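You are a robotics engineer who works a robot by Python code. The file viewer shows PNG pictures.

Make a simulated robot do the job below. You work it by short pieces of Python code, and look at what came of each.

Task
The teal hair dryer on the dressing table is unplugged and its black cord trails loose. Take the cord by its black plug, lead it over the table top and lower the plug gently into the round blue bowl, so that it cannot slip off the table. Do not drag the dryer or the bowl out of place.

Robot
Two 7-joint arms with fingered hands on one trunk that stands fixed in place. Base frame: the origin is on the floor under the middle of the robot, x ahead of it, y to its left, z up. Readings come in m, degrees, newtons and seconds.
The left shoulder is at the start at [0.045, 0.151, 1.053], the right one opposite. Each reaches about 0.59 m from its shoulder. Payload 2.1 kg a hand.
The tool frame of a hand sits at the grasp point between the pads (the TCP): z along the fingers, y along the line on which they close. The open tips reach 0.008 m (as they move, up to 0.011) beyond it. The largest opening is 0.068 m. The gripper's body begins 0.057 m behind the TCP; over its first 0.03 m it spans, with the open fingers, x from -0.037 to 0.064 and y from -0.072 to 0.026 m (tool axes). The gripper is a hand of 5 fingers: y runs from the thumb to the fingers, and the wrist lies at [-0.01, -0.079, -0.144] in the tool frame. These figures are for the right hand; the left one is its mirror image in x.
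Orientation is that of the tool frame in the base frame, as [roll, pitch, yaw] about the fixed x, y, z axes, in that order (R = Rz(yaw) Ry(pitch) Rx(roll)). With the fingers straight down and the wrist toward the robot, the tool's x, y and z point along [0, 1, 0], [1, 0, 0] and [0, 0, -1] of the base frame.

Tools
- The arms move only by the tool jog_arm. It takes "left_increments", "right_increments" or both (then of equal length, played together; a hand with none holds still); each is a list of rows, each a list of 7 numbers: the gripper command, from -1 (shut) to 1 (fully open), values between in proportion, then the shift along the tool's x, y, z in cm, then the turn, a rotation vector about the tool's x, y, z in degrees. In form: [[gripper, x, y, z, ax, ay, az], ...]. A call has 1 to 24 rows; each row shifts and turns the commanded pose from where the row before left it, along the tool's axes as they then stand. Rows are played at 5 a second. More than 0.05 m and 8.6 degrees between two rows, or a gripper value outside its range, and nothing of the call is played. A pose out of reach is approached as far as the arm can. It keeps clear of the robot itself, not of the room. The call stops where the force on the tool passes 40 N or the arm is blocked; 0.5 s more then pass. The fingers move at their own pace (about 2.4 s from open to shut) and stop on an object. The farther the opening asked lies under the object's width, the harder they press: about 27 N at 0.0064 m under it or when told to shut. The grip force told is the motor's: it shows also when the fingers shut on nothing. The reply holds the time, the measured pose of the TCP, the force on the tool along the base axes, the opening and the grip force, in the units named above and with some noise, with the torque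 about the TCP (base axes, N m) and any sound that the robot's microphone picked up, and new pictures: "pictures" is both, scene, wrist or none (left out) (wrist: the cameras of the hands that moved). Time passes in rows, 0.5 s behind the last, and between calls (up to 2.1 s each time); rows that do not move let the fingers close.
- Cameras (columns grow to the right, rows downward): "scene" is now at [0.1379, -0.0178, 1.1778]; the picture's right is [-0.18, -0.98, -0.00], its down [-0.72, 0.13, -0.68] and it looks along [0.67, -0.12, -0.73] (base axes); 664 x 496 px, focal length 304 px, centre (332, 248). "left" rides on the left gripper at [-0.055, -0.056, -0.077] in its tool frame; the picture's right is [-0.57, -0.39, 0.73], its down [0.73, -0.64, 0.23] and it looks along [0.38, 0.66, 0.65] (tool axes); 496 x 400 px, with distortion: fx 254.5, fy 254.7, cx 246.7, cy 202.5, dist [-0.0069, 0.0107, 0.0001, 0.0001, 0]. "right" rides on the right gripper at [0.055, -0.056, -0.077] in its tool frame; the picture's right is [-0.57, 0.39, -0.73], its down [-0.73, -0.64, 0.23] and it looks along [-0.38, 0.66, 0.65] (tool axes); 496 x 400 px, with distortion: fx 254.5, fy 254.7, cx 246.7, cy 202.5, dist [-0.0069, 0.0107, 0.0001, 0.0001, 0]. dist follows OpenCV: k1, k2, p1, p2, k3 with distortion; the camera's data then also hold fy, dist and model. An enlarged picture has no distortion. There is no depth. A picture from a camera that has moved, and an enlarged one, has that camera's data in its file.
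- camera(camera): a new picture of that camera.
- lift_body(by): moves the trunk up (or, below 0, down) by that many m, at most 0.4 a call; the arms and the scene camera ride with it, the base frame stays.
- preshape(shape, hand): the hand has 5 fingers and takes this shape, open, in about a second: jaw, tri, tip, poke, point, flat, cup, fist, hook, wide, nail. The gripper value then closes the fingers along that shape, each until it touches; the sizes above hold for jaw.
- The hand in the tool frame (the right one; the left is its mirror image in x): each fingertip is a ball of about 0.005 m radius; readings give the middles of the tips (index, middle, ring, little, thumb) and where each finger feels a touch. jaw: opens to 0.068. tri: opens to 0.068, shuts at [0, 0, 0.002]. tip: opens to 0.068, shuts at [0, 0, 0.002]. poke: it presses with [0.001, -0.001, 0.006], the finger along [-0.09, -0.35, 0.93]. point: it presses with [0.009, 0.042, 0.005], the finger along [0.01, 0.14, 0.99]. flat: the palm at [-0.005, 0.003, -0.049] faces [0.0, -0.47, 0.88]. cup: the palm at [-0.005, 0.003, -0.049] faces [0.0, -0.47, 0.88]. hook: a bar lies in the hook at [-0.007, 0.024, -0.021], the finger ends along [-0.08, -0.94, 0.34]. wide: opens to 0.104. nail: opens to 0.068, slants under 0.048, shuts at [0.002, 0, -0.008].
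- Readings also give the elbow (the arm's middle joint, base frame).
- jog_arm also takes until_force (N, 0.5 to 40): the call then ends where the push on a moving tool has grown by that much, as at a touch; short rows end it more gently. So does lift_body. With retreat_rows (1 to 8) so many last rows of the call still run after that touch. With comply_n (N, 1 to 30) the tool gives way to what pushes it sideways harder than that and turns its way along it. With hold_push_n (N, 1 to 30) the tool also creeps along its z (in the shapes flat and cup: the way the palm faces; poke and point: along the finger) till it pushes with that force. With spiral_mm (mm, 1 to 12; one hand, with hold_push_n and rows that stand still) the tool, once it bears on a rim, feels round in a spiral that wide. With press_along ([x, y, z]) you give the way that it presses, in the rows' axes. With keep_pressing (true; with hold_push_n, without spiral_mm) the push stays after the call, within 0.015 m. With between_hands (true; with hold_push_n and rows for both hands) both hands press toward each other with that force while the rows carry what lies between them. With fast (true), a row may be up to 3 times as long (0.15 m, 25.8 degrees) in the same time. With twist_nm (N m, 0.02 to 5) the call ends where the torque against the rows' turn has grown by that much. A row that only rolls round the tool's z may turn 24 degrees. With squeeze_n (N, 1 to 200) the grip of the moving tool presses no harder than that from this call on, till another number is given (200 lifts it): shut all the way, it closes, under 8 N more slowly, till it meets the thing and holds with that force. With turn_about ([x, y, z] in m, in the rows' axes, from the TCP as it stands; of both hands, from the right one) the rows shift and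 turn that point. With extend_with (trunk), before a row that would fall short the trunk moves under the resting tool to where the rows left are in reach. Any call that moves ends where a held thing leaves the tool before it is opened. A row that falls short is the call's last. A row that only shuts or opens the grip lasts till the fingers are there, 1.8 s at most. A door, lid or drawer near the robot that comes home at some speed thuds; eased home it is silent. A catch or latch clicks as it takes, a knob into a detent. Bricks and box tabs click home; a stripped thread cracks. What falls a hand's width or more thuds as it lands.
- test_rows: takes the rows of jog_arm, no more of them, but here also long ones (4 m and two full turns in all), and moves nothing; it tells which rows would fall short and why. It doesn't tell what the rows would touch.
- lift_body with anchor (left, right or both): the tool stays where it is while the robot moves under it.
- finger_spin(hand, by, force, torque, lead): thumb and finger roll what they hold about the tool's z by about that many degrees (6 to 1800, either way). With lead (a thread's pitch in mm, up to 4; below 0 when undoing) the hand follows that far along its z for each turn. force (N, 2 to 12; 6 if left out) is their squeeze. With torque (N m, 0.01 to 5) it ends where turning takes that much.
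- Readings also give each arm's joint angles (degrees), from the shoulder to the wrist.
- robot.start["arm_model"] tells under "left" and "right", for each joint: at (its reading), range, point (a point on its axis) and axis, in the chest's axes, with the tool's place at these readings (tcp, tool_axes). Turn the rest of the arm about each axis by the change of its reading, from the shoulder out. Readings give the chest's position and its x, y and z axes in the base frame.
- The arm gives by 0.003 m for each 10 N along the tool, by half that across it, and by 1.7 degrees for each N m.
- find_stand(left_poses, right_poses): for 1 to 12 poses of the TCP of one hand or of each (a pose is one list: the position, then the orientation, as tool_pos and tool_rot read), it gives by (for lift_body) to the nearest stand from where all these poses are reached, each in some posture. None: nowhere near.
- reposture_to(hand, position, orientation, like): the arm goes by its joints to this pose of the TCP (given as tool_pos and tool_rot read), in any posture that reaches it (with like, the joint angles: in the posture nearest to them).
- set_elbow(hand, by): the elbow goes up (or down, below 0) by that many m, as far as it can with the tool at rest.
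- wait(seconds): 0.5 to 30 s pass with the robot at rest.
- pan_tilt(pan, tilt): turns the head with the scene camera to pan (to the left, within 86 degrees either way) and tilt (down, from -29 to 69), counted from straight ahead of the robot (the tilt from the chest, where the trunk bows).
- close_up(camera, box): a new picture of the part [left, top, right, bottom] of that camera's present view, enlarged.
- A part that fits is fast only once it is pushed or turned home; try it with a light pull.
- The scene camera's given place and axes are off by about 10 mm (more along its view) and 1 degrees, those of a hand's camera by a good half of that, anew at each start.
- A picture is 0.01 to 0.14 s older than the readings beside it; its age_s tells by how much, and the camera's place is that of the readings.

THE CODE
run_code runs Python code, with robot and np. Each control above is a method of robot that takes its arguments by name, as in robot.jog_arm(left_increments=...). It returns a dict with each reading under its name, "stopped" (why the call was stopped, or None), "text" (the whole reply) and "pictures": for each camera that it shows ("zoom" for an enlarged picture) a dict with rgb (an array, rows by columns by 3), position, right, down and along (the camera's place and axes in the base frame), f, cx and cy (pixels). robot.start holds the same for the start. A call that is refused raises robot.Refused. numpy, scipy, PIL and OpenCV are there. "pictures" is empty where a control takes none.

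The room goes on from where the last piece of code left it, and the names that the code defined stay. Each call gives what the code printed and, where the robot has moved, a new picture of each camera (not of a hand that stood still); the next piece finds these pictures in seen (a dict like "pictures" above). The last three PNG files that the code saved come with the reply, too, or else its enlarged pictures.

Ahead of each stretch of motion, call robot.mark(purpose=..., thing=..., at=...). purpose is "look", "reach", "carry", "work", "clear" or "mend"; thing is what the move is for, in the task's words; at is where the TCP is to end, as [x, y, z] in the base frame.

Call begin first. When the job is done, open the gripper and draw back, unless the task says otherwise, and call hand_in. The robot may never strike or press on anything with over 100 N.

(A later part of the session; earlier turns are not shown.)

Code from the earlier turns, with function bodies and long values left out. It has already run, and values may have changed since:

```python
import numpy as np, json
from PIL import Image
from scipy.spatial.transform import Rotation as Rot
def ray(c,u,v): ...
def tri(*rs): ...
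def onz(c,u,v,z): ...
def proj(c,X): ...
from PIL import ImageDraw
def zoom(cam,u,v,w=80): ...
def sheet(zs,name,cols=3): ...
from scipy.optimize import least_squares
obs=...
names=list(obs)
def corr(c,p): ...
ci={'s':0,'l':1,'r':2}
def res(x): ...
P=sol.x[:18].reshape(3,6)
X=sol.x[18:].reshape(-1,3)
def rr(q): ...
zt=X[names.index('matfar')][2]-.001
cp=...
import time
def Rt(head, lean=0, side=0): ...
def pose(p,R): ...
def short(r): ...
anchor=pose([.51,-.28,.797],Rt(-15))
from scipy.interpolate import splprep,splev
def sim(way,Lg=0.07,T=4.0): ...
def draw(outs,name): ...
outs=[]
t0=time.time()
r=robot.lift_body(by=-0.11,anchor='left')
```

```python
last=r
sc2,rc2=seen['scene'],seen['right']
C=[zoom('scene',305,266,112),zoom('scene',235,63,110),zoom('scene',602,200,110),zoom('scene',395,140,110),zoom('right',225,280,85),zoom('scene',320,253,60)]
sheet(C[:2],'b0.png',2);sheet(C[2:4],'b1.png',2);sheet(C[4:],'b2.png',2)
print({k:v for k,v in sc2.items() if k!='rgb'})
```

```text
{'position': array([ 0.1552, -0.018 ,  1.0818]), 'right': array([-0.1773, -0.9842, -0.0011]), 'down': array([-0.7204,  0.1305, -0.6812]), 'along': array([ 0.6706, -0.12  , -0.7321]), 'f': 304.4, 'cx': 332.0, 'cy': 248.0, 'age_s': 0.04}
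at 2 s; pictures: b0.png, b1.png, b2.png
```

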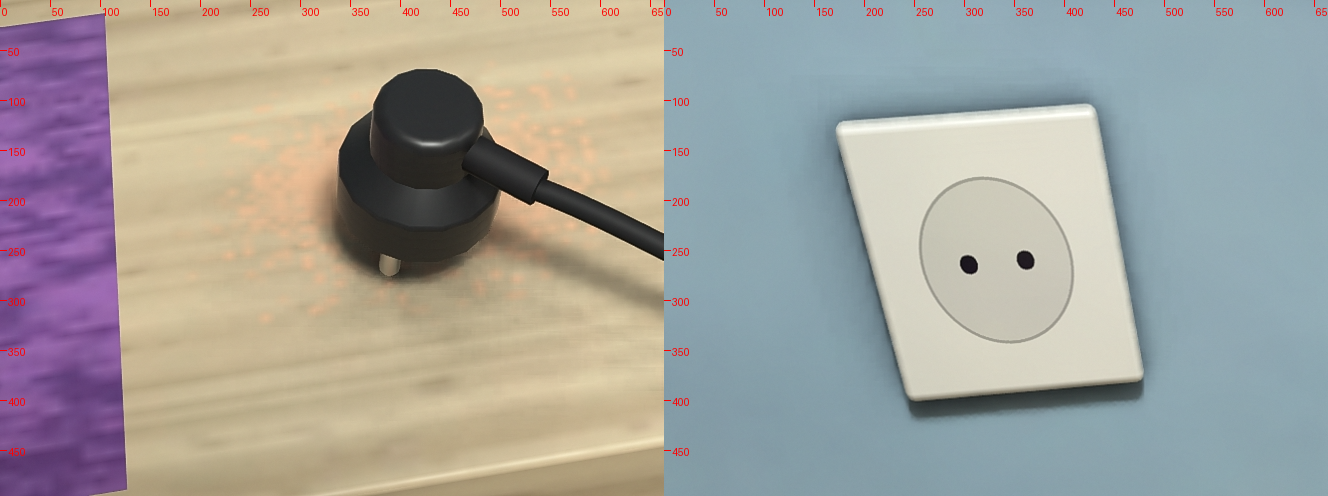

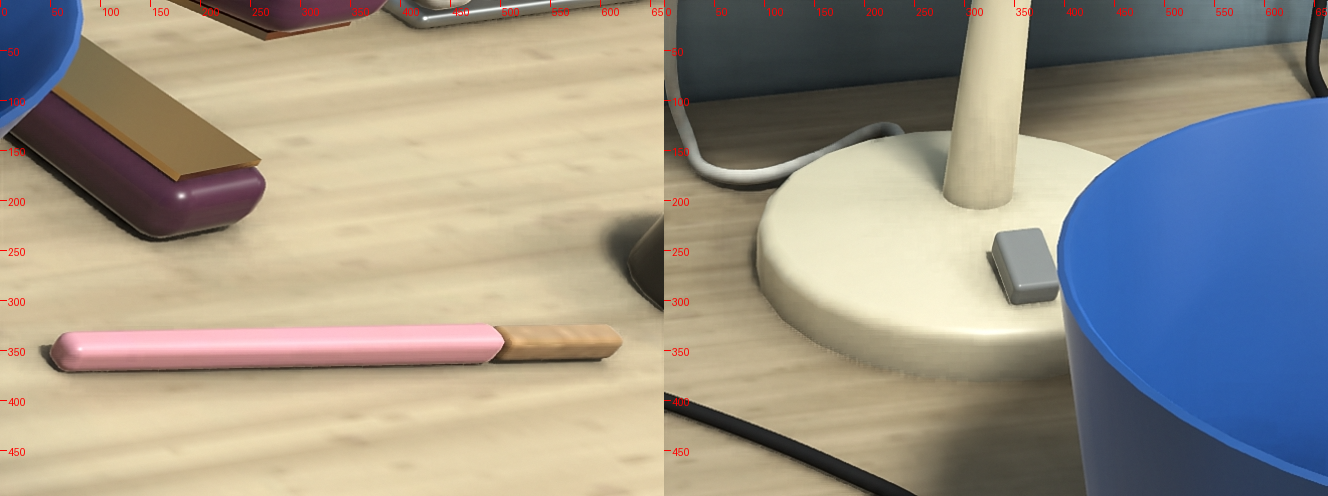

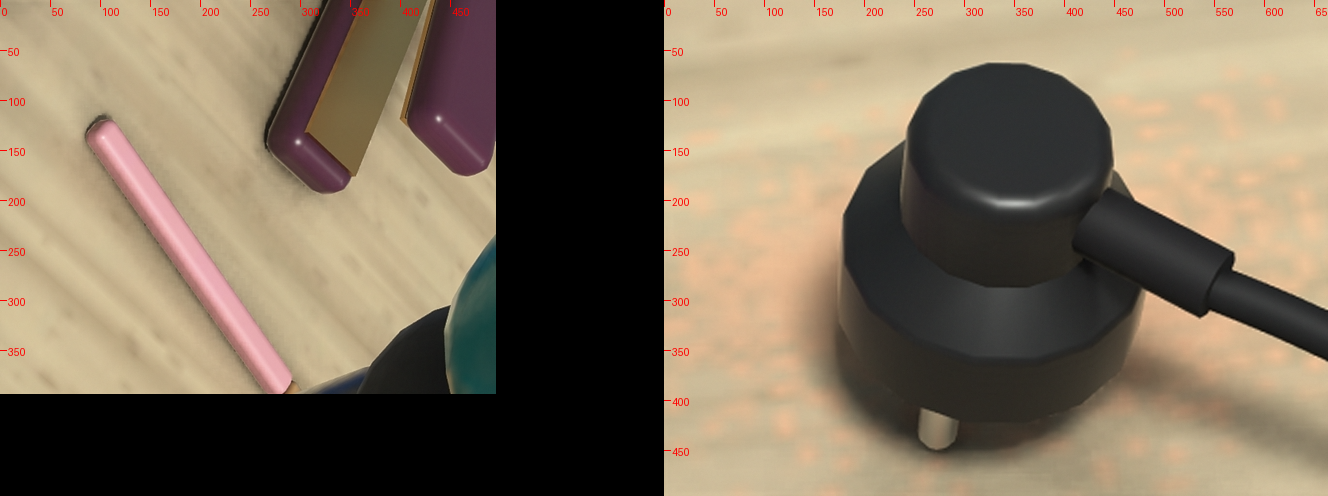

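```python
add={'knob':[('s',C[5],346,130)],'sleeve':[('s',C[5],553,285)],'matfar':[('s',C[0],105,14)],'matnear':[('s',C[0],127,490)],
'holeL':[('s',C[1],305,264.5)],'holeR':[('s',C[1],361.5,260)],'plateL':[('s',C[2],177,176),('r',C[4],307,131)],'plateR':[('s',C[2],260,160),('r',C[4],356,176)],
'brush':[('s',C[2],497,341),('r',C[4],288,386)],'brush0':[('s',C[2],66,349),('r',C[4],100,131)],'btnFL':[('s',C[3],332,231)],'btnFR':[('s',C[3],376,228)]}
for k,v in add.items(): obs[k]+=v
def corr(c,p):   # offsets in the camera's own axes
    c=dict(c);M=np.c_[c['right'],c['down'],c['along']];M2=M@Rot.from_rotvec(p[3:]).as_matrix()
    c['position']=np.array(c['position'])+M@p[:3];c['right'],c['down'],c['along']=M2.T
    return c
def fit():
    global P,X,names
    names=list(obs)
    X0=np.array([tri(*[ray(c,u,v) for _,c,u,v in obs[n]])[0] for n in names])
    sol=least_squares(res,np.r_[np.zeros(18),X0.ravel()])
    P=sol.x[:18].reshape(3,6);X=sol.x[18:].reshape(-1,3)
    sd=np.sqrt(np.diag(np.linalg.inv(sol.jac.T@sol.jac)))[18:].reshape(-1,3)
    print(sol.cost,P[:,:3],np.degrees(P[:,3:]))
    for n,x,s in zip(names,X,sd):print(n,x,s)
    s=least_squares(rr,[.5,-.3,.85,.1]);print('rim',s.x,np.abs(s.fun).max())
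fit()
from scipy.spatial.transform import Slerp
from scipy.interpolate import PchipInterpolator
def cur(r): return np.array(r['right_tool_pos']),Rot.from_euler('xyz',r['right_tool_rot'],degrees=True)
def path(start,ways,n,g0,g1,ease=.6):
    ps=np.array([start[0]]+[w[0] for w in ways],float);Rs=Rot.concatenate([start[1]]+[w[1] for w in ways])
    s=np.r_[0,np.cumsum(np.linalg.norm(np.diff(ps,axis=0),axis=1)+1e-6)];s/=s[-1]
    t=np.linspace(0,1,n+1);t=np.clip(t-ease*np.sin(2*np.pi*t)/(2*np.pi),0,1)
    pp=PchipInterpolator(s,ps)(t);RR=Slerp(s,Rs)(t);rows=[]
    for i in range(n):
        rows.append([float(g0+(g1-g0)*(i+1)/n)]+[float(a) for a in RR[i].inv().apply(pp[i+1]-pp[i])*100]+[float(a) for a in (RR[i].inv()*RR[i+1]).as_rotvec(degrees=True)])
    return rows
H=Rt(-38)
rows=path(cur(last),[([.39,-.12,.96],Rt(-26)),([.425,-.05,.86],H)],12,1,.6)
print(robot.test_rows(right_increments=rows)['text'])
full=[([.39,-.12,.96],Rt(-26)),([.425,-.05,.86],H),([.428,-.047,.793],H),([.45,-.1,.94],H),([.475,-.21,.95],H),([.49,-.29,.94],H),([.5,-.3,.88],H),([.505,-.3,.797],H)]
st=cur(last);rr_=[]
for w in full: rr_+=path(st,[w],1,1,1);st=w
print(robot.test_rows(right_increments=rr_)['text'])
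```

```text
18.143093455014625 [[ 0.001  -0.0053  0.0055]
 [ 0.0014 -0.0001 -0.0048]
 [-0.0029 -0.0027  0.0007]] [[ 0.1003 -1.0242  0.7344]
 [-0.4928 -0.1052  0.0461]
 [-0.0346  0.8294 -0.0064]]
knob [ 0.4272 -0.0474  0.8097] [0.0032 0.0031 0.0038]
sleeve [ 0.4101 -0.0677  0.7982] [0.0032 0.0031 0.0038]
matfar [0.5253 0.0264 0.76  ] [0.0036 0.0032 0.0035]
matnear [0.3779 0.0262 0.7597] [0.0033 0.0031 0.0036]
btnFL [ 0.6979 -0.2339  0.7935] [0.0041 0.0038 0.0035]
btnFR [ 0.6983 -0.2483  0.793 ] [0.0041 0.0039 0.0035]
holeL [0.8886 0.0668 0.8869] [0.0065 0.0043 0.0035]
holeR [0.8886 0.0479 0.8869] [0.0064 0.0042 0.0035]
plateL [ 0.4974 -0.4759  0.7786] [0.0038 0.0041 0.0033]
plateR [ 0.4991 -0.502   0.779 ] [0.0039 0.0043 0.0034]
brush [ 0.4349 -0.5236  0.7659] [0.0038 0.0042 0.0033]
brush0 [ 0.4526 -0.417   0.766 ] [0.0036 0.0037 0.0033]
sw [0.6246 0.1797 0.8124] [0.0052 0.0041 0.0046]
rim [ 0.5061 -0.2788  0.8724  0.0971] 0.0013561278639391133
every row is in reach
right fingertips at the last pose, as now bent (base frame): [[0.456, -0.069, 0.857], [0.45, -0.079, 0.856], [0.443, -0.087, 0.859], [0.435, -0.094, 0.871], [0.393, -0.025, 0.857]]
every row is in reach
right fingertips at the last pose, as now bent (base frame): [[0.536, -0.319, 0.794], [0.53, -0.329, 0.793], [0.524, -0.337, 0.796], [0.516, -0.344, 0.808], [0.473, -0.275, 0.795]]
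at 2 s; pictures: scene
```

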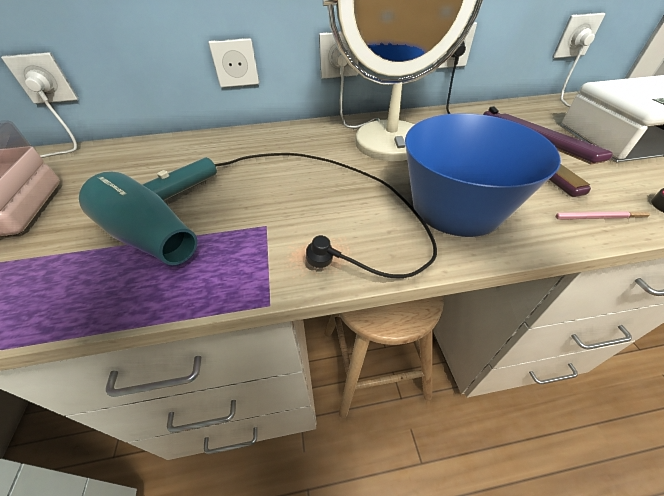

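```python
zt=.759
robot.mark(purpose='reach',thing='black plug',at=[0.427,-0.047,0.803])
r=robot.preshape(shape='tri',hand='right')
rows=path(cur(r),[([.395,-.115,.955],Rt(-27)),([.427,-.047,.85],H)],13,1,.5)
last=robot.jog_arm(right_increments=rows)
def show(r): print('\n'.join(l for l in r['text'].split('\n') if not l.startswith('left_')))
show(last)
```

```text
time_s: 6.8
right_tool_pos: [0.4261, -0.0468, 0.8485]
right_tool_rot: [179.9, 0.3, 52.4]
right_contact_force: [0.2, -0.1, -0.3]
right_torque: [-0.07, 0.01, -0.01]
right_gripper_width: 0.0387
right_gripper_force: 0.0
right_shape: tri
right_fingertips: [[0.0053, 0.0293, 0.0037], [-0.0059, 0.0228, 0.002], [-0.0165, -0.0051, -0.0377], [-0.023, -0.0051, -0.0414], [0.0004, -0.0164, 0.0022]]
right_joint angles: [112.9, 16.9, -97.5, 91.0, 67.6, -99.2, 108.7]
right_elbow: [0.2663, -0.1892, 1.0026]
right joints allow a turn about the tool's z of: [60.0, -160.0]
trunk travel left (down, up): [-0.2, 0.704]
chest position: [0.0424, -0.0007, 0.959]
chest axes: [[0.9848, 0.0001, -0.1738], [0.0, 1.0, 0.0003], [0.1738, -0.0003, 0.9848]]
head pan, tilt: [-10.2, 46.8]
at 7 s; pictures: scene, right
```

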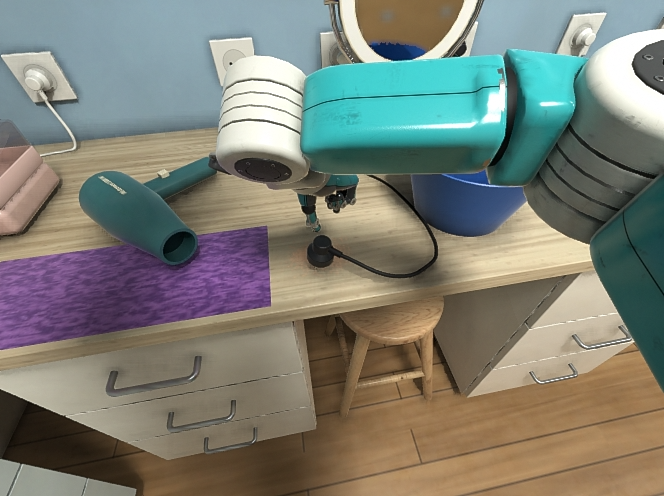

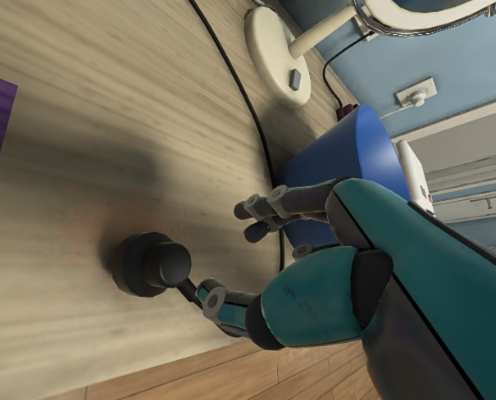

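```python
r=robot.camera(camera='right');show(r);print(r.keys())
D=[zoom('right',165,268,130),zoom('right',290,80,85),zoom('right',30,100,85),zoom('scene',322,228,112),zoom('right',235,255,160)]
sheet(D[:2],'b0.png',2);sheet(D[2:4],'b1.png',2);sheet(D[4:],'b2.png',1)
```

```text
taken
dict_keys(['stopped', 'text', 'taken', 'pictures'])
at 7 s; pictures: b0.png, b1.png, b2.png
```

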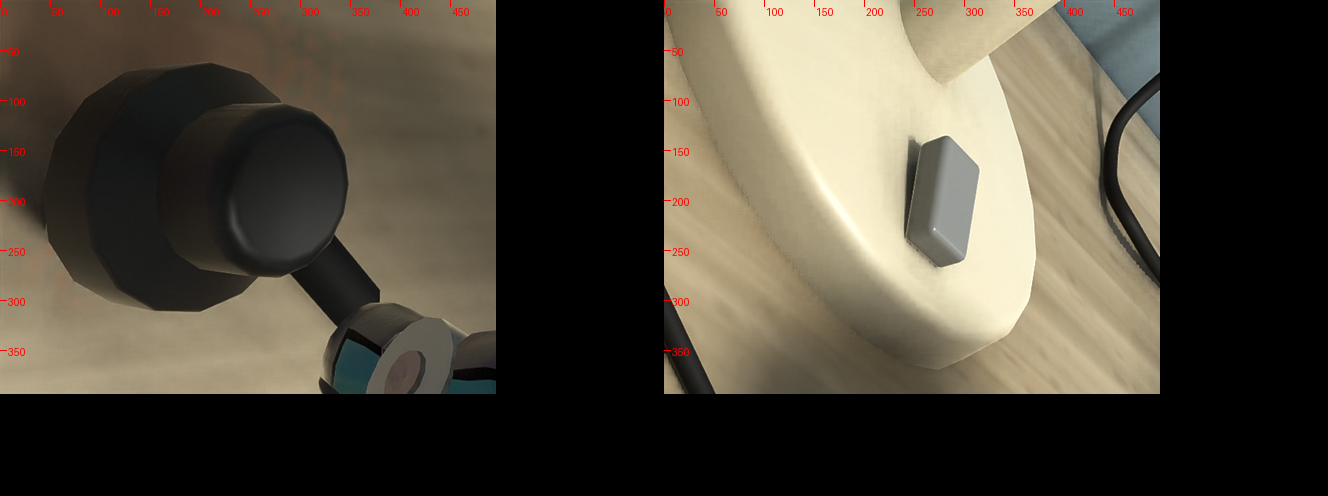

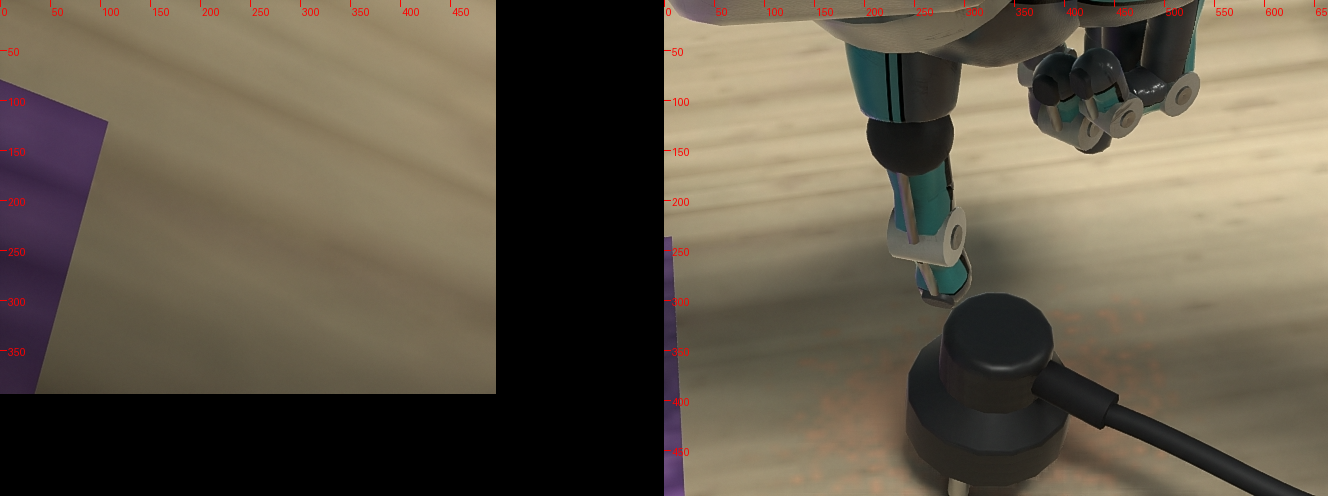

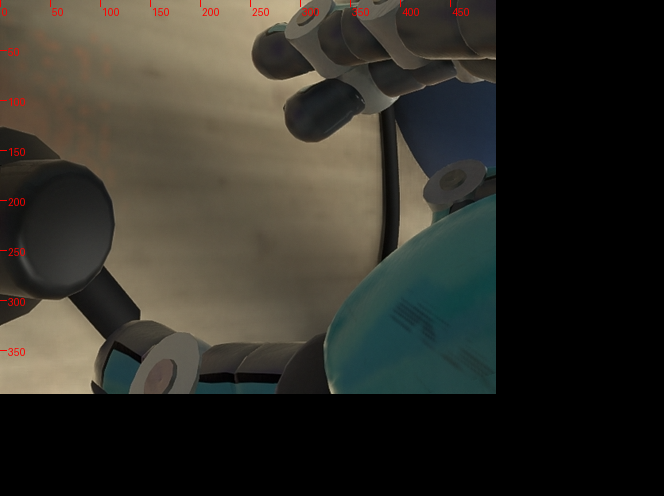

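```python
for k,v in {'knob':[('r',D[0],289,188)],'matfar':[('r',D[2],108,121)],'btnFL':[('r',D[1],284,137)],'btnFR':[('r',D[1],315,168)]}.items(): obs[k]+=v
fit()
p,R=cur(last)
tips=p+R.apply(last['right_fingertips'])
print('tips in right zoom',proj(corr(D[4],P[2]),tips),'raw',proj(D[4],tips))
print('tips in scene zoom',proj(corr(D[3],P[0]),tips))
print('knob in tool',R.inv().apply(X[0]-p))
print(robot.test_rows(right_increments=[[.5,0,0,0,0,0,0]])['text'])
print(tips)
```

```text
25.543077292960813 [[-0.0033 -0.0026  0.0066]
 [-0.0007  0.0029 -0.0016]
 [-0.0012 -0.0054  0.0003]] [[ 0.283  -1.074   0.3875]
 [-0.6341 -0.1244 -0.2597]
 [ 0.2658  0.5683 -0.3033]]
knob [ 0.4298 -0.043   0.8051] [0.002  0.0016 0.003 ]
sleeve [ 0.4125 -0.0636  0.7943] [0.0021 0.0017 0.0033]
matfar [0.528  0.0313 0.7562] [0.0023 0.0015 0.0031]
matnear [0.3794 0.0305 0.7556] [0.0021 0.0019 0.0032]
btnFL [ 0.702  -0.2289  0.7913] [0.0019 0.0016 0.003 ]
btnFR [ 0.7023 -0.2433  0.7912] [0.0019 0.0016 0.003 ]
holeL [0.8909 0.0742 0.885 ] [0.0056 0.002  0.0034]
holeR [0.8909 0.0552 0.8851] [0.0055 0.0019 0.0034]
plateL [ 0.5026 -0.4744  0.7763] [0.0027 0.0024 0.0032]
plateR [ 0.5044 -0.5005  0.7769] [0.0029 0.0025 0.0032]
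brush [ 0.4403 -0.5235  0.7629] [0.0027 0.0026 0.0031]
brush0 [ 0.4574 -0.4157  0.763 ] [0.0023 0.0021 0.0031]
sw [0.6272 0.1865 0.8079] [0.0042 0.0025 0.0043]
rim [ 0.5109 -0.276   0.8692  0.0983] 0.0013894036697960077
tips in right zoom [[302.0415  71.5111]
 [332.8531 145.4664]
 [573.0113 343.5267]
 [629.5063 378.5797]
 [198.3753 337.3279]] raw [[302.3684  35.0847]
 [333.4383 108.4259]
 [570.9346 289.8703]
 [627.7433 324.7897]
 [198.3595 290.224 ]]
tips in scene zoom [[394.945  105.2089]
 [429.1244 132.2991]
 [408.6235  62.8702]
 [442.1339  55.5821]
 [304.8556 242.843 ]]
knob in tool [0.0055 0.0005 0.0434]
every row is in reach
right fingertips at the last pose, as now bent (base frame): [[0.454, -0.061, 0.846], [0.443, -0.068, 0.846], [0.411, -0.055, 0.886], [0.406, -0.061, 0.89], [0.405, -0.03, 0.846]]
[[ 0.4525 -0.0605  0.8448]
 [ 0.4406 -0.0654  0.8466]
 [ 0.4121 -0.0566  0.8863]
 [ 0.4081 -0.0617  0.89  ]
 [ 0.4133 -0.0365  0.8463]]
at 7 s; pictures: scene, right
```

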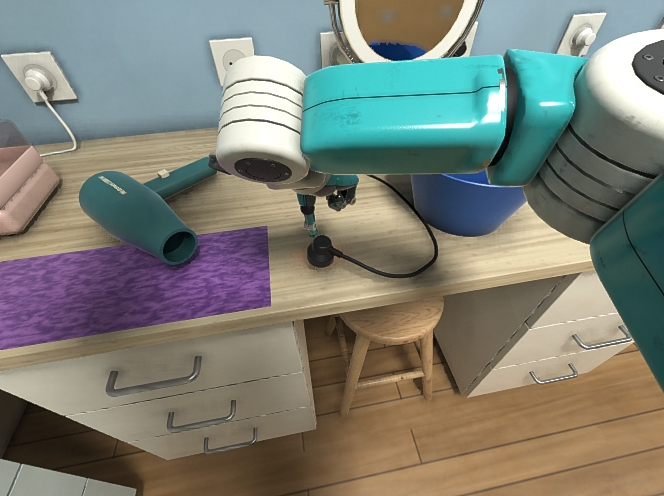

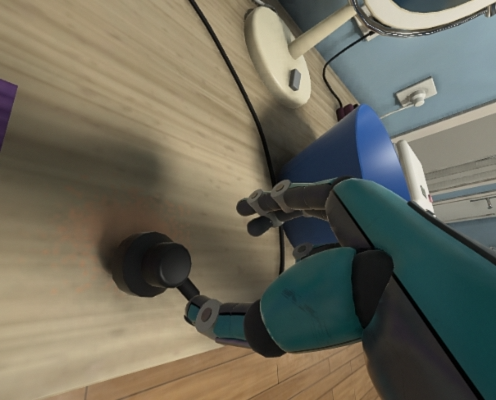

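```python
last=robot.wait(seconds=.5);show(last)
p,R=cur(last);tips=p+R.apply(last['right_fingertips'])
print('tips in right zoom',proj(corr(D[4],P[2]),tips),'raw',proj(D[4],tips))
print('tips in scene zoom',proj(corr(D[3],P[0]),tips))
known=[('r',D[4],277,52,tips[0],.001),('r',D[4],311,114,tips[1],.001),('s',D[3],280,280,tips[4],.0012),('s',D[3],427,132,tips[1],.0012)]
res0=res
def res(x):
    P=x[:18].reshape(3,6);r=list(res0(x))
    for k,c,u,v,Xk,s in known:
        r+=list((proj(corr(c,P[ci[k]]),Xk)-[u,v])/c['f']*np.linalg.norm(Xk-c['position'])/s)
    return np.array(r)
fit()
print('knob in tool',R.inv().apply(X[0]-p))
print('tips in right zoom',proj(corr(D[4],P[2]),tips),proj(corr(D[3],P[0]),tips))
# overlay of a plug model
def ring(c,r): a=np.linspace(0,2*np.pi,40);return np.array(c)+np.c_[r*np.cos(a),r*np.sin(a),0*a]
ims=[]
for z,k in((C[5],0),(D[0],2)):
    im=Image.fromarray(np.clip((z['rgb']/255.)**.6*255,0,255).astype('uint8'));d=ImageDraw.Draw(im)
    for dz,r_ in((-.001,.012),(-.016,.012),(-.021,.018),(-.033,.018)):
        d.line([tuple(q) for q in proj(corr(z,P[k]),ring(X[0]+[0,0,dz],r_))],fill='red')
    ims.append({'rgb':np.array(im)})
sheet(ims,'b0.png',2)
```

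```text
time_s: 7.5
right_tool_pos: [0.4261, -0.0468, 0.8485]
right_tool_rot: [179.9, 0.3, 52.4]
right_contact_force: [-0.6, 0.5, 0.7]
right_mean force: [-0.2, 0.02, -0.1]
right_torque: [-0.01, -0.01, 0.03]
right_gripper_width: 0.0534
right_gripper_force: 0.1
right_shape: tri
right_fingertips: [[0.0051, 0.0306, 0.0033], [-0.006, 0.0317, 0.0033], [-0.0158, -0.0054, -0.0355], [-0.0232, -0.0044, -0.0411], [-0.0001, -0.0296, 0.0017]]
right_joint angles: [112.9, 16.9, -97.5, 91.0, 67.6, -99.2, 108.7]
right_elbow: [0.2663, -0.1892, 1.0026]
trunk travel left (down, up): [-0.2, 0.704]
chest position: [0.0424, -0.0007, 0.959]
chest axes: [[0.9848, 0.0001, -0.1738], [0.0, 1.0, 0.0003], [0.1738, -0.0003, 0.9848]]
head pan, tilt: [-10.2, 46.8]
tips in right zoom [[307.4274  66.6759]
 [345.1309 109.1713]
 [551.0993 341.7792]
 [628.0435 373.6807]
 [151.1352 442.4972]] raw [[307.7606  30.4041]
 [345.9139  73.8353]
 [549.0937 288.6985]
 [626.3604 320.3151]
 [151.1579 390.318 ]]
tips in scene zoom [[398.7121 100.3677]
 [449.4668 112.3858]
 [404.4617  72.9627]
 [445.0324  55.0768]
 [271.4728 285.4346]]
42.0698434073693 [[-0.0013 -0.0043  0.003 ]
 [-0.0015  0.0026 -0.0056]
 [ 0.0037 -0.0044 -0.0022]] [[ 0.3255 -1.0966  0.2798]
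 [-0.6039 -0.1814 -0.3929]
 [ 0.3216  0.4581 -0.3997]]
knob [ 0.428  -0.0446  0.8098] [0.0007 0.0008 0.001 ]
sleeve [ 0.411  -0.0653  0.7984] [0.0011 0.0008 0.0017]
matfar [0.5267 0.03   0.7599] [0.0013 0.0008 0.0016]
matnear [0.378  0.0288 0.7594] [0.0011 0.0009 0.0016]
btnFL [ 0.701  -0.2302  0.7955] [0.0012 0.0013 0.0013]
btnFR [ 0.7014 -0.2446  0.7954] [0.0013 0.0013 0.0013]
holeL [0.8899 0.0735 0.8889] [0.0052 0.0019 0.0025]
holeR [0.89   0.0544 0.889 ] [0.0051 0.0018 0.0025]
plateL [ 0.5024 -0.4765  0.7805] [0.002  0.0019 0.0018]
plateR [ 0.5041 -0.5025  0.7811] [0.0021 0.0021 0.0019]
brush [ 0.4402 -0.5259  0.7669] [0.0019 0.002  0.0016]
brush0 [ 0.4571 -0.4179  0.7669] [0.0016 0.0015 0.0016]
sw [0.6254 0.1851 0.8118] [0.0037 0.0022 0.0034]
rim [ 0.5106 -0.278   0.8729  0.0985] 0.0014889188820064736
knob in tool [0.0031 0.0001 0.0387]
tips in right zoom [[279.2598  60.851 ]
 [317.2988 102.8974]
 [502.638  326.1533]
 [577.5171 357.3942]
 [113.8505 423.6303]] [[390.6873 112.4155]
 [440.8372 124.4925]
 [394.7661  87.2569]
 [434.6779  69.9059]
 [263.4289 296.4393]]
at 8 s; pictures: scene, right, b0.png
```

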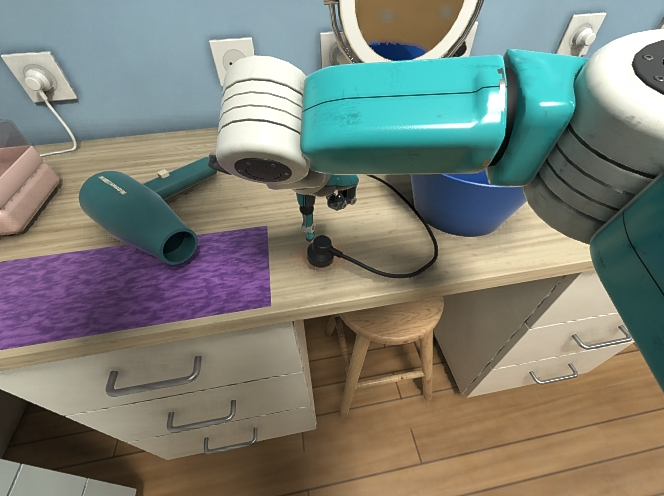

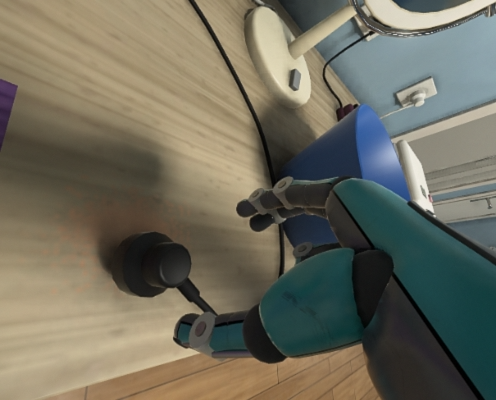

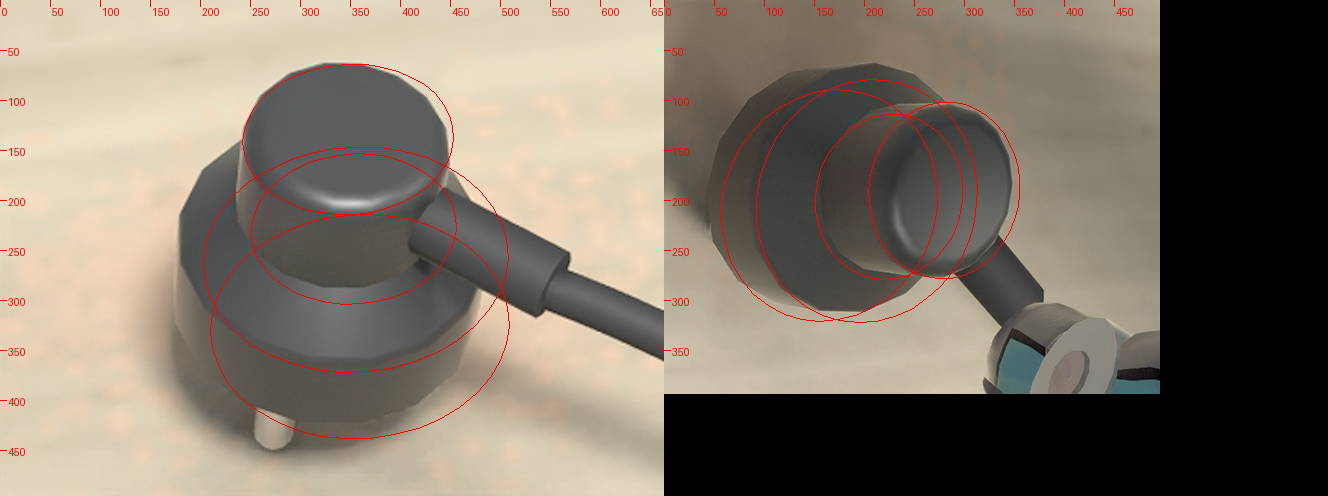

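```python
E=[zoom('right',225,270,190),zoom('scene',322,222,90)]
ims=[]
for z,k in((E[0],2),(E[1],0)):
    im=Image.fromarray(np.clip((z['rgb']/255.)**.6*255,0,255).astype('uint8'));d=ImageDraw.Draw(im)
    for t in tips[[0,1,4]]:
        u,v=proj(corr(z,P[k]),t);rad=.005*z['f']/((t-z['position'])@z['along']);d.ellipse([u-rad,v-rad,u+rad,v+rad],outline='red');print(u,v,rad)
    ims.append({'rgb':np.array(im)})
sheet(ims,'b0.png',2)
```

```text
300.26964300617874 44.09754376040905 25.430072971682424
332.34185337260806 79.52872487416083 24.496390603740323
160.79916307035194 350.2073990618057 36.400724028902346
404.8633520308346 123.71448261833115 29.785499368711736
467.2748427108455 138.74491693021974 30.012480051975583
246.5097941254751 352.7396746967607 33.23663078513126
at 8 s; pictures: b0.png
```

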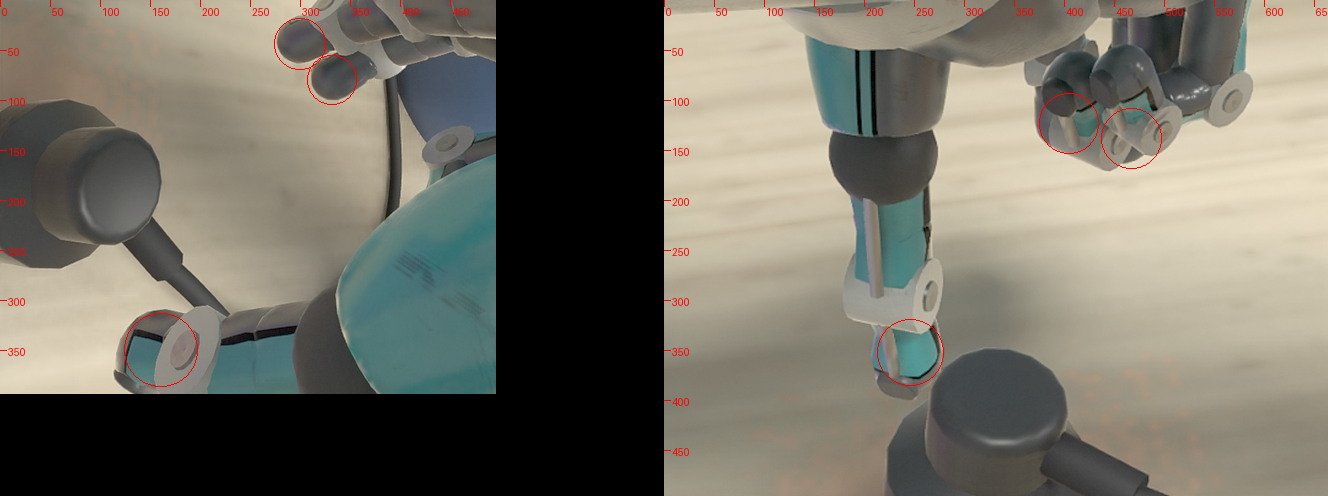

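```python
known=[('r',E[0],300,40,tips[0],.001),('r',E[0],332,78,tips[1],.001),('r',E[0],153,347,tips[4],.001),('s',E[1],243,357,tips[4],.001)]
fit();print('knob in tool',R.inv().apply(X[0]-p))
G=X[0]+R.apply([.0015,-.0003,0])+[0,0,-.0065]
print(G)
cmd=(np.array([.427,-.047,.85]),H)
robot.mark(purpose='reach',thing='black plug',at=[float(a) for a in G])
rows=path((p,R),[(G+[0,0,.02],R),(G,R)],5,.5,.5)
last=robot.jog_arm(right_increments=rows,until_force=4);show(last)
```

```text
28.412429815074994 [[-0.0007 -0.0054  0.0036]
 [-0.001   0.0021 -0.005 ]
 [ 0.0041 -0.0037 -0.0014]] [[ 0.1857 -1.1267  0.251 ]
 [-0.6646 -0.14   -0.3984]
 [ 0.3986  0.3633 -0.4354]]
knob [ 0.4277 -0.0449  0.8102] [0.0005 0.0007 0.001 ]
sleeve [ 0.4106 -0.0656  0.7991] [0.001  0.0008 0.0017]
matfar [0.5257 0.0294 0.7605] [0.0013 0.0007 0.0016]
matnear [0.3776 0.0282 0.7601] [0.001  0.0009 0.0016]
btnFL [ 0.7005 -0.2301  0.795 ] [0.0012 0.0013 0.0013]
btnFR [ 0.701  -0.2444  0.7949] [0.0012 0.0013 0.0013]
holeL [0.8893 0.0732 0.8879] [0.0052 0.0018 0.0025]
holeR [0.8894 0.0542 0.888 ] [0.0051 0.0018 0.0025]
plateL [ 0.5024 -0.4761  0.7803] [0.0019 0.0019 0.0018]
plateR [ 0.5042 -0.5021  0.7809] [0.002  0.0021 0.0019]
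brush [ 0.4403 -0.5254  0.767 ] [0.0018 0.002  0.0016]
brush0 [ 0.4571 -0.4177  0.7669] [0.0015 0.0015 0.0016]
sw [0.6242 0.1842 0.8121] [0.0037 0.0021 0.0034]
rim [ 0.5105 -0.278   0.8728  0.0983] 0.0015041664786884235
knob in tool [0.0026 0.     0.0383]
[ 0.4283 -0.0435  0.8037]
time_s: 9.8
right_tool_pos: [0.4279, -0.0433, 0.8056]
right_tool_rot: [179.9, 0.3, 52.4]
right_contact_force: [0.0, -0.3, -0.3]
right_torque: [-0.01, 0.04, 0.03]
right_gripper_width: 0.0532
right_gripper_force: 0.0
right_shape: tri
right_fingertips: [[0.0051, 0.0306, 0.0033], [-0.006, 0.0317, 0.0033], [-0.0158, -0.0054, -0.0355], [-0.0232, -0.0044, -0.0411], [-0.0001, -0.0296, 0.0017]]
right_joint angles: [107.8, 15.7, -102.2, 90.6, 63.4, -94.5, 112.7]
right_elbow: [0.2717, -0.1855, 0.9827]
right joints allow a turn about the tool's z of: [60.0, -160.0]
trunk travel left (down, up): [-0.2, 0.704]
chest position: [0.0424, -0.0007, 0.9595]
chest axes: [[0.9848, 0.0001, -0.1735], [0.0, 1.0, 0.0003], [0.1735, -0.0003, 0.9848]]
head pan, tilt: [-10.2, 46.8]
at 10 s; pictures: scene, right
```

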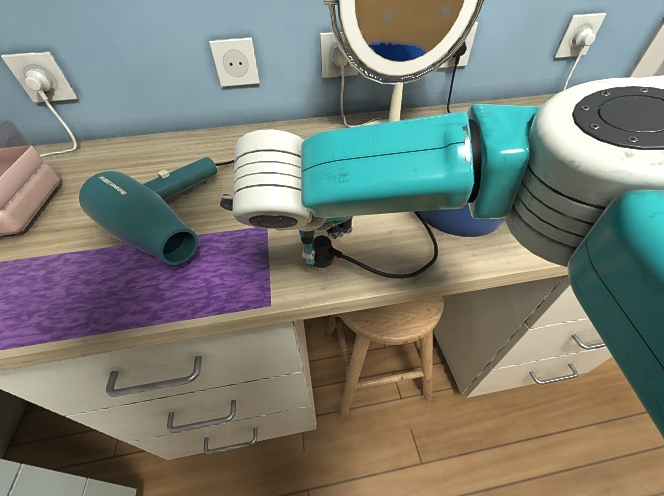

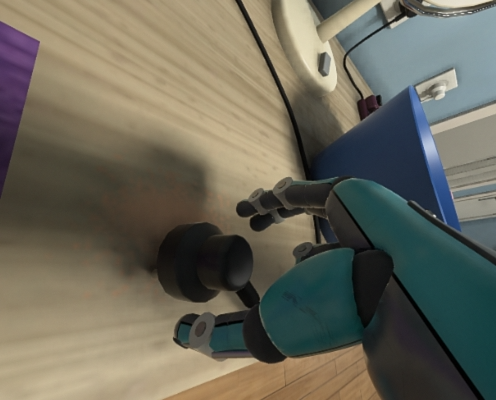

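```python
F=[zoom('right',215,265,130)]
p,R=cur(last)
z=F[0];im=Image.fromarray(np.clip((z['rgb']/255.)**.6*255,0,255).astype('uint8'));d=ImageDraw.Draw(im)
d.line([tuple(q) for q in proj(corr(z,P[2]),ring(X[0]+[0,0,-.001],.012))],fill='red')
print(proj(corr(z,P[2]),X[0]),R.inv().apply(X[0]-p), z['position'],seen['right']['position'])
sheet([{'rgb':np.array(im)}],'b0.png',1)
```

```text
[339.8758 206.1405] [-0.0015  0.0008 -0.0046] [0.418  0.0355 0.8822] [0.418  0.0355 0.8822]
at 10 s; pictures: b0.png
```

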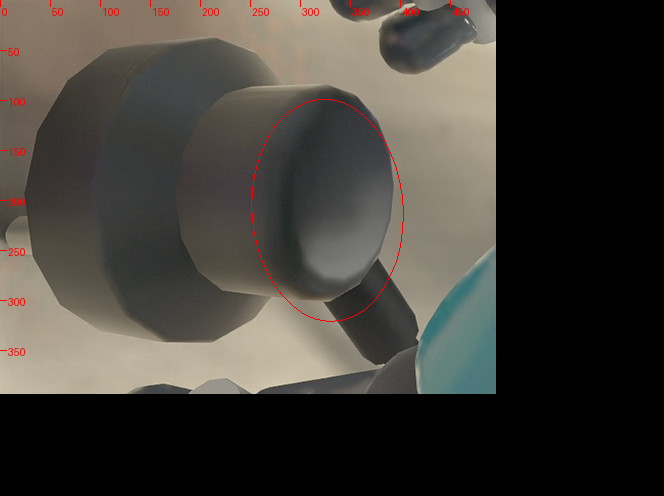

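```python
obs['knob'].append(('r',F[0],337,192))
last=robot.jog_arm(right_increments=[[.3,.05,.08,.22,0,0,0],[-1,0,0,0,0,0,0]],squeeze_n=12);show(last)
```

```text
time_s: 12.5
right_tool_pos: [0.4286, -0.0439, 0.8027]
right_tool_rot: [179.9, 0.3, 52.4]
right_contact_force: [0.0, -0.6, 0.3]
right_torque: [0.04, 0.03, 0.0]
right_gripper_width: 0.0137
right_gripper_force: 10.2
right_shape: tri
right_fingertips: [[0.0058, 0.0116, 0.003], [-0.0064, 0.0095, 0.003], [-0.0165, -0.0051, -0.0406], [-0.0237, -0.0048, -0.0429], [0.0009, -0.0174, 0.0012]]
right_touch: [[0.0054, 0.0084, 0.0029], [-0.0041, 0.0076, 0.0033], -, -, [0.0011, -0.0139, 0.0027]]
right_joint angles: [107.4, 15.5, -102.4, 90.2, 63.0, -94.1, 112.7]
right_elbow: [0.2731, -0.1833, 0.9815]
right joints allow a turn about the tool's z of: [60.0, -160.0]
trunk travel left (down, up): [-0.2, 0.704]
chest position: [0.0423, -0.0007, 0.9595]
chest axes: [[0.9848, 0.0001, -0.1735], [0.0, 1.0, 0.0003], [0.1735, -0.0003, 0.9848]]
head pan, tilt: [-10.2, 46.8]
at 13 s; pictures: scene, right
```

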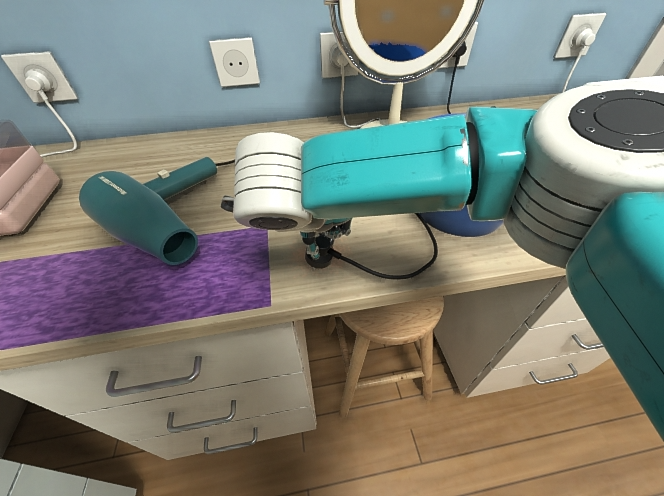

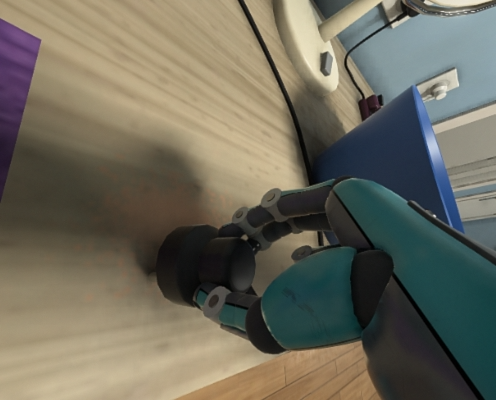

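```python
zt=.753
outs=[]
for Lg in(.06,.09):
  for way in([[.428,-.047,.793,0],[.435,-.052,.86,0],[.455,-.09,.93,0],[.475,-.18,.95,0],[.49,-.28,.935,0],[.50,-.30,.87,0],[.505,-.302,.797,0]],
           [[.428,-.047,.793,0],[.45,-.05,.87,-3],[.48,-.09,.96,-8],[.49,-.18,.98,-12],[.49,-.28,.95,-15],[.50,-.30,.87,-15],[.505,-.302,.797,-15]]):
    o,fb,fd,tw=sim(way,Lg=Lg,T=4.1);outs.append(o);print(fb,fd,tw)
draw(outs[:2],'sim.png');draw(outs[2:],'sim2.png')
zt=.7595
for hh,zz,xx in((-38,.96,.48),(-45,.97,.485),(-50,.98,.49)):
    ways=[([.44,-.048,.87],Rt(-38)),([xx-.015,-.09,zz-.015],Rt((hh-38)/2)),([xx,-.18,zz],Rt(hh)),([.495,-.28,.945],Rt(hh)),([.505,-.298,.88],Rt(hh)),([.507,-.3,.803],Rt(hh))]
    print(robot.test_rows(right_increments=path(cur(last),ways,24,-1,-1))['text'])
```

```text
0.3339544860565966 0.01984629495430839 -5.235583431845361
0.16430923017641172 0.03933344552692962 -5.238232285810365
0.3872116053376755 0.03668696560582076 -5.762726174366812
0.2690255603773319 0.04334966202118153 -5.49274254379227
every row is in reach
right fingertips at the last pose, as now bent (base frame): [[0.518, -0.301, 0.799], [0.51, -0.31, 0.799], [0.492, -0.309, 0.842], [0.487, -0.315, 0.846], [0.492, -0.288, 0.8]]
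every row is in reach
right fingertips at the last pose, as now bent (base frame): [[0.517, -0.302, 0.799], [0.508, -0.31, 0.799], [0.49, -0.307, 0.842], [0.485, -0.312, 0.846], [0.494, -0.287, 0.8]]
every row is in reach
right fingertips at the last pose, as now bent (base frame): [[0.517, -0.303, 0.799], [0.507, -0.31, 0.799], [0.49, -0.305, 0.842], [0.484, -0.31, 0.846], [0.495, -0.286, 0.8]]
at 13 s; pictures: scene, sim.png, sim2.png
```

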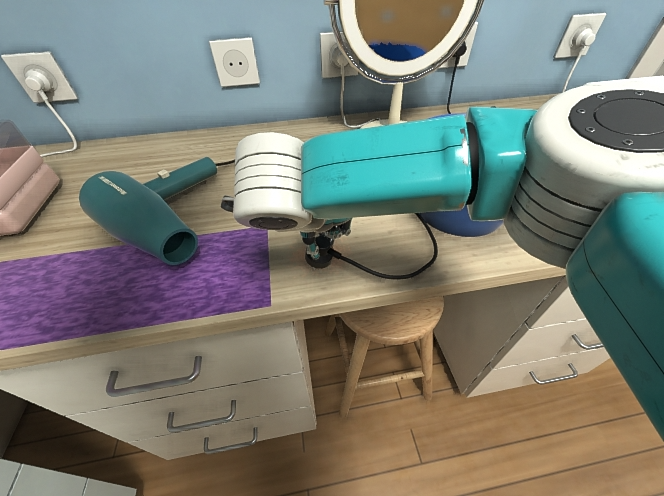

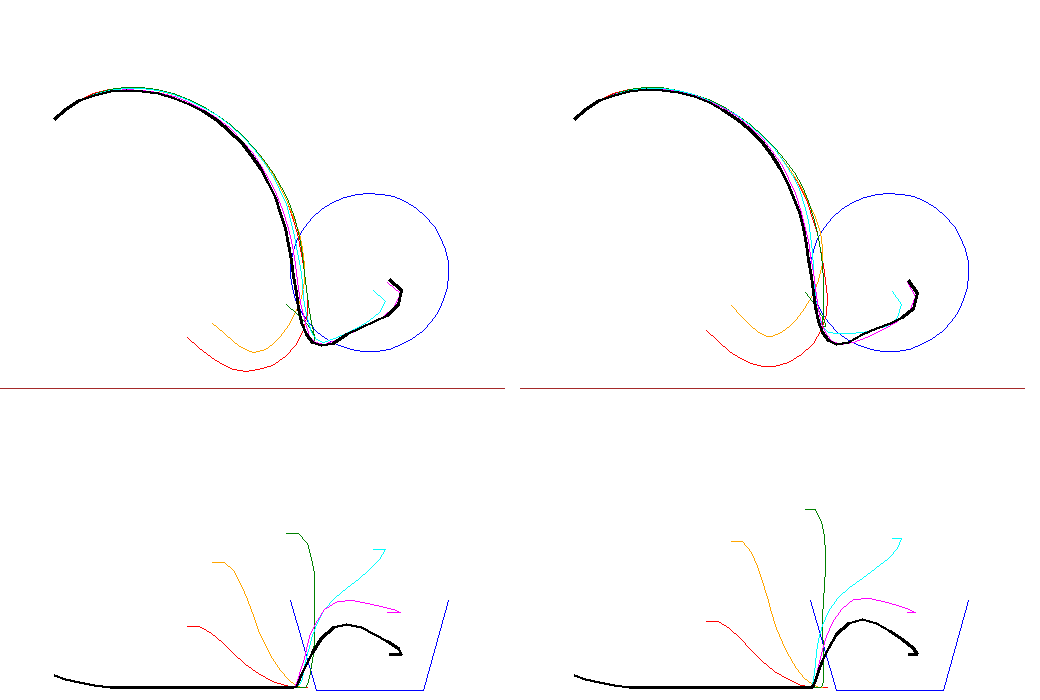

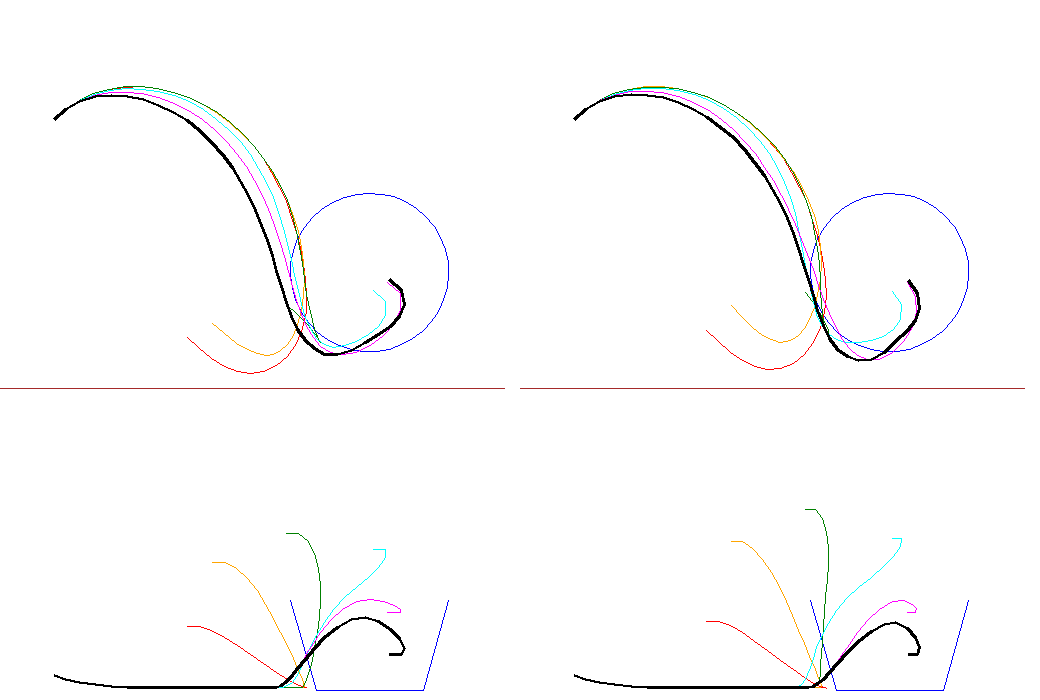

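```python
robot.mark(purpose='carry',thing='black plug',at=[0.508,-0.298,0.806])
H2=Rt(-45)
ways=[([.44,-.052,.87],Rt(-38)),([.468,-.115,.945],Rt(-41)),([.485,-.195,.968],Rt(-44)),([.497,-.285,.94],H2)]
rows=path(cur(last),ways,18,-1,-1)
print(robot.test_rows(right_increments=rows)['text'])
last=robot.jog_arm(right_increments=rows);show(last)
```

```text
every row is in reach
right fingertips at the last pose, as now bent (base frame): [[0.507, -0.288, 0.936], [0.498, -0.296, 0.936], [0.48, -0.292, 0.979], [0.475, -0.298, 0.983], [0.483, -0.272, 0.937]]
time_s: 17.4
right_tool_pos: [0.495, -0.285, 0.9407]
right_tool_rot: [-179.7, -0.3, 44.9]
right_contact_force: [-0.2, 0.7, -0.6]
right_torque: [0.04, 0.01, 0.02]
right_gripper_width: 0.0135
right_gripper_force: 12.1
right_shape: tri
right_fingertips: [[0.0047, 0.0115, 0.0034], [-0.0092, 0.0085, 0.0023], [-0.0157, -0.0031, -0.0433], [-0.0243, -0.0033, -0.0461], [-0.0015, -0.0161, 0.0018]]
right_touch: [[0.0048, 0.0086, 0.003], [-0.0072, 0.0081, 0.0016], -, -, [-0.0015, -0.0139, 0.002]]
right_joint angles: [122.7, 37.3, -98.1, 52.6, 69.5, -85.8, 57.5]
right_elbow: [0.2316, -0.2627, 1.0264]
right joints allow a turn about the tool's z of: [20.0, -60.0]
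trunk travel left (down, up): [-0.2, 0.704]
chest position: [0.0427, -0.0002, 0.9594]
chest axes: [[0.9848, 0.0002, -0.1735], [0.0, 1.0, 0.0013], [0.1735, -0.0013, 0.9848]]
head pan, tilt: [-10.2, 46.8]
at 17 s; pictures: scene, right
```

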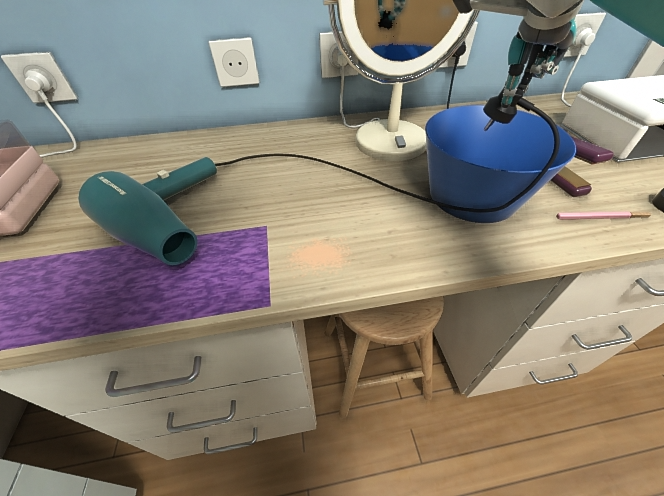

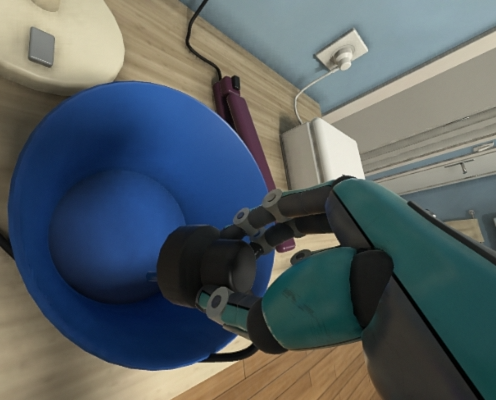

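```python
sc3,rc3=seen['scene'],seen['right']
def rimfit(c,k,pts,z=.8728):
    q=np.array([onz(corr(c,P[k]),u,v,z) for u,v in pts])
    s=least_squares(lambda a:np.linalg.norm(q[:,:2]-a[:2],axis=1)-a[2],[.5,-.3,.1]);return s.x,np.abs(s.fun).max()
print(rimfit(rc3,2,[(8,215),(30,135),(80,92),(130,81),(190,95),(240,135),(270,190),(20,275),(70,340),(155,371)]))
G1=robot.close_up(camera='scene',box=[390,60,610,225+15])['pictures']['zoom']
G2=robot.camera(camera='left')['pictures']['left']
G3=robot.close_up(camera='scene',box=[190,60,590,300])['pictures']['zoom']
for i,g in enumerate((G1,G2,G3)):Image.fromarray(g['rgb']).save(f'a{i}.png');print(g['rgb'].shape)
```

```text
(array([ 0.533 , -0.3189,  0.0986]), np.float64(0.0010798208759732475))
(496, 664, 3)
(400, 496, 3)
(496, 664, 3)
at 17 s; pictures: a0.png, a1.png, a2.png
```

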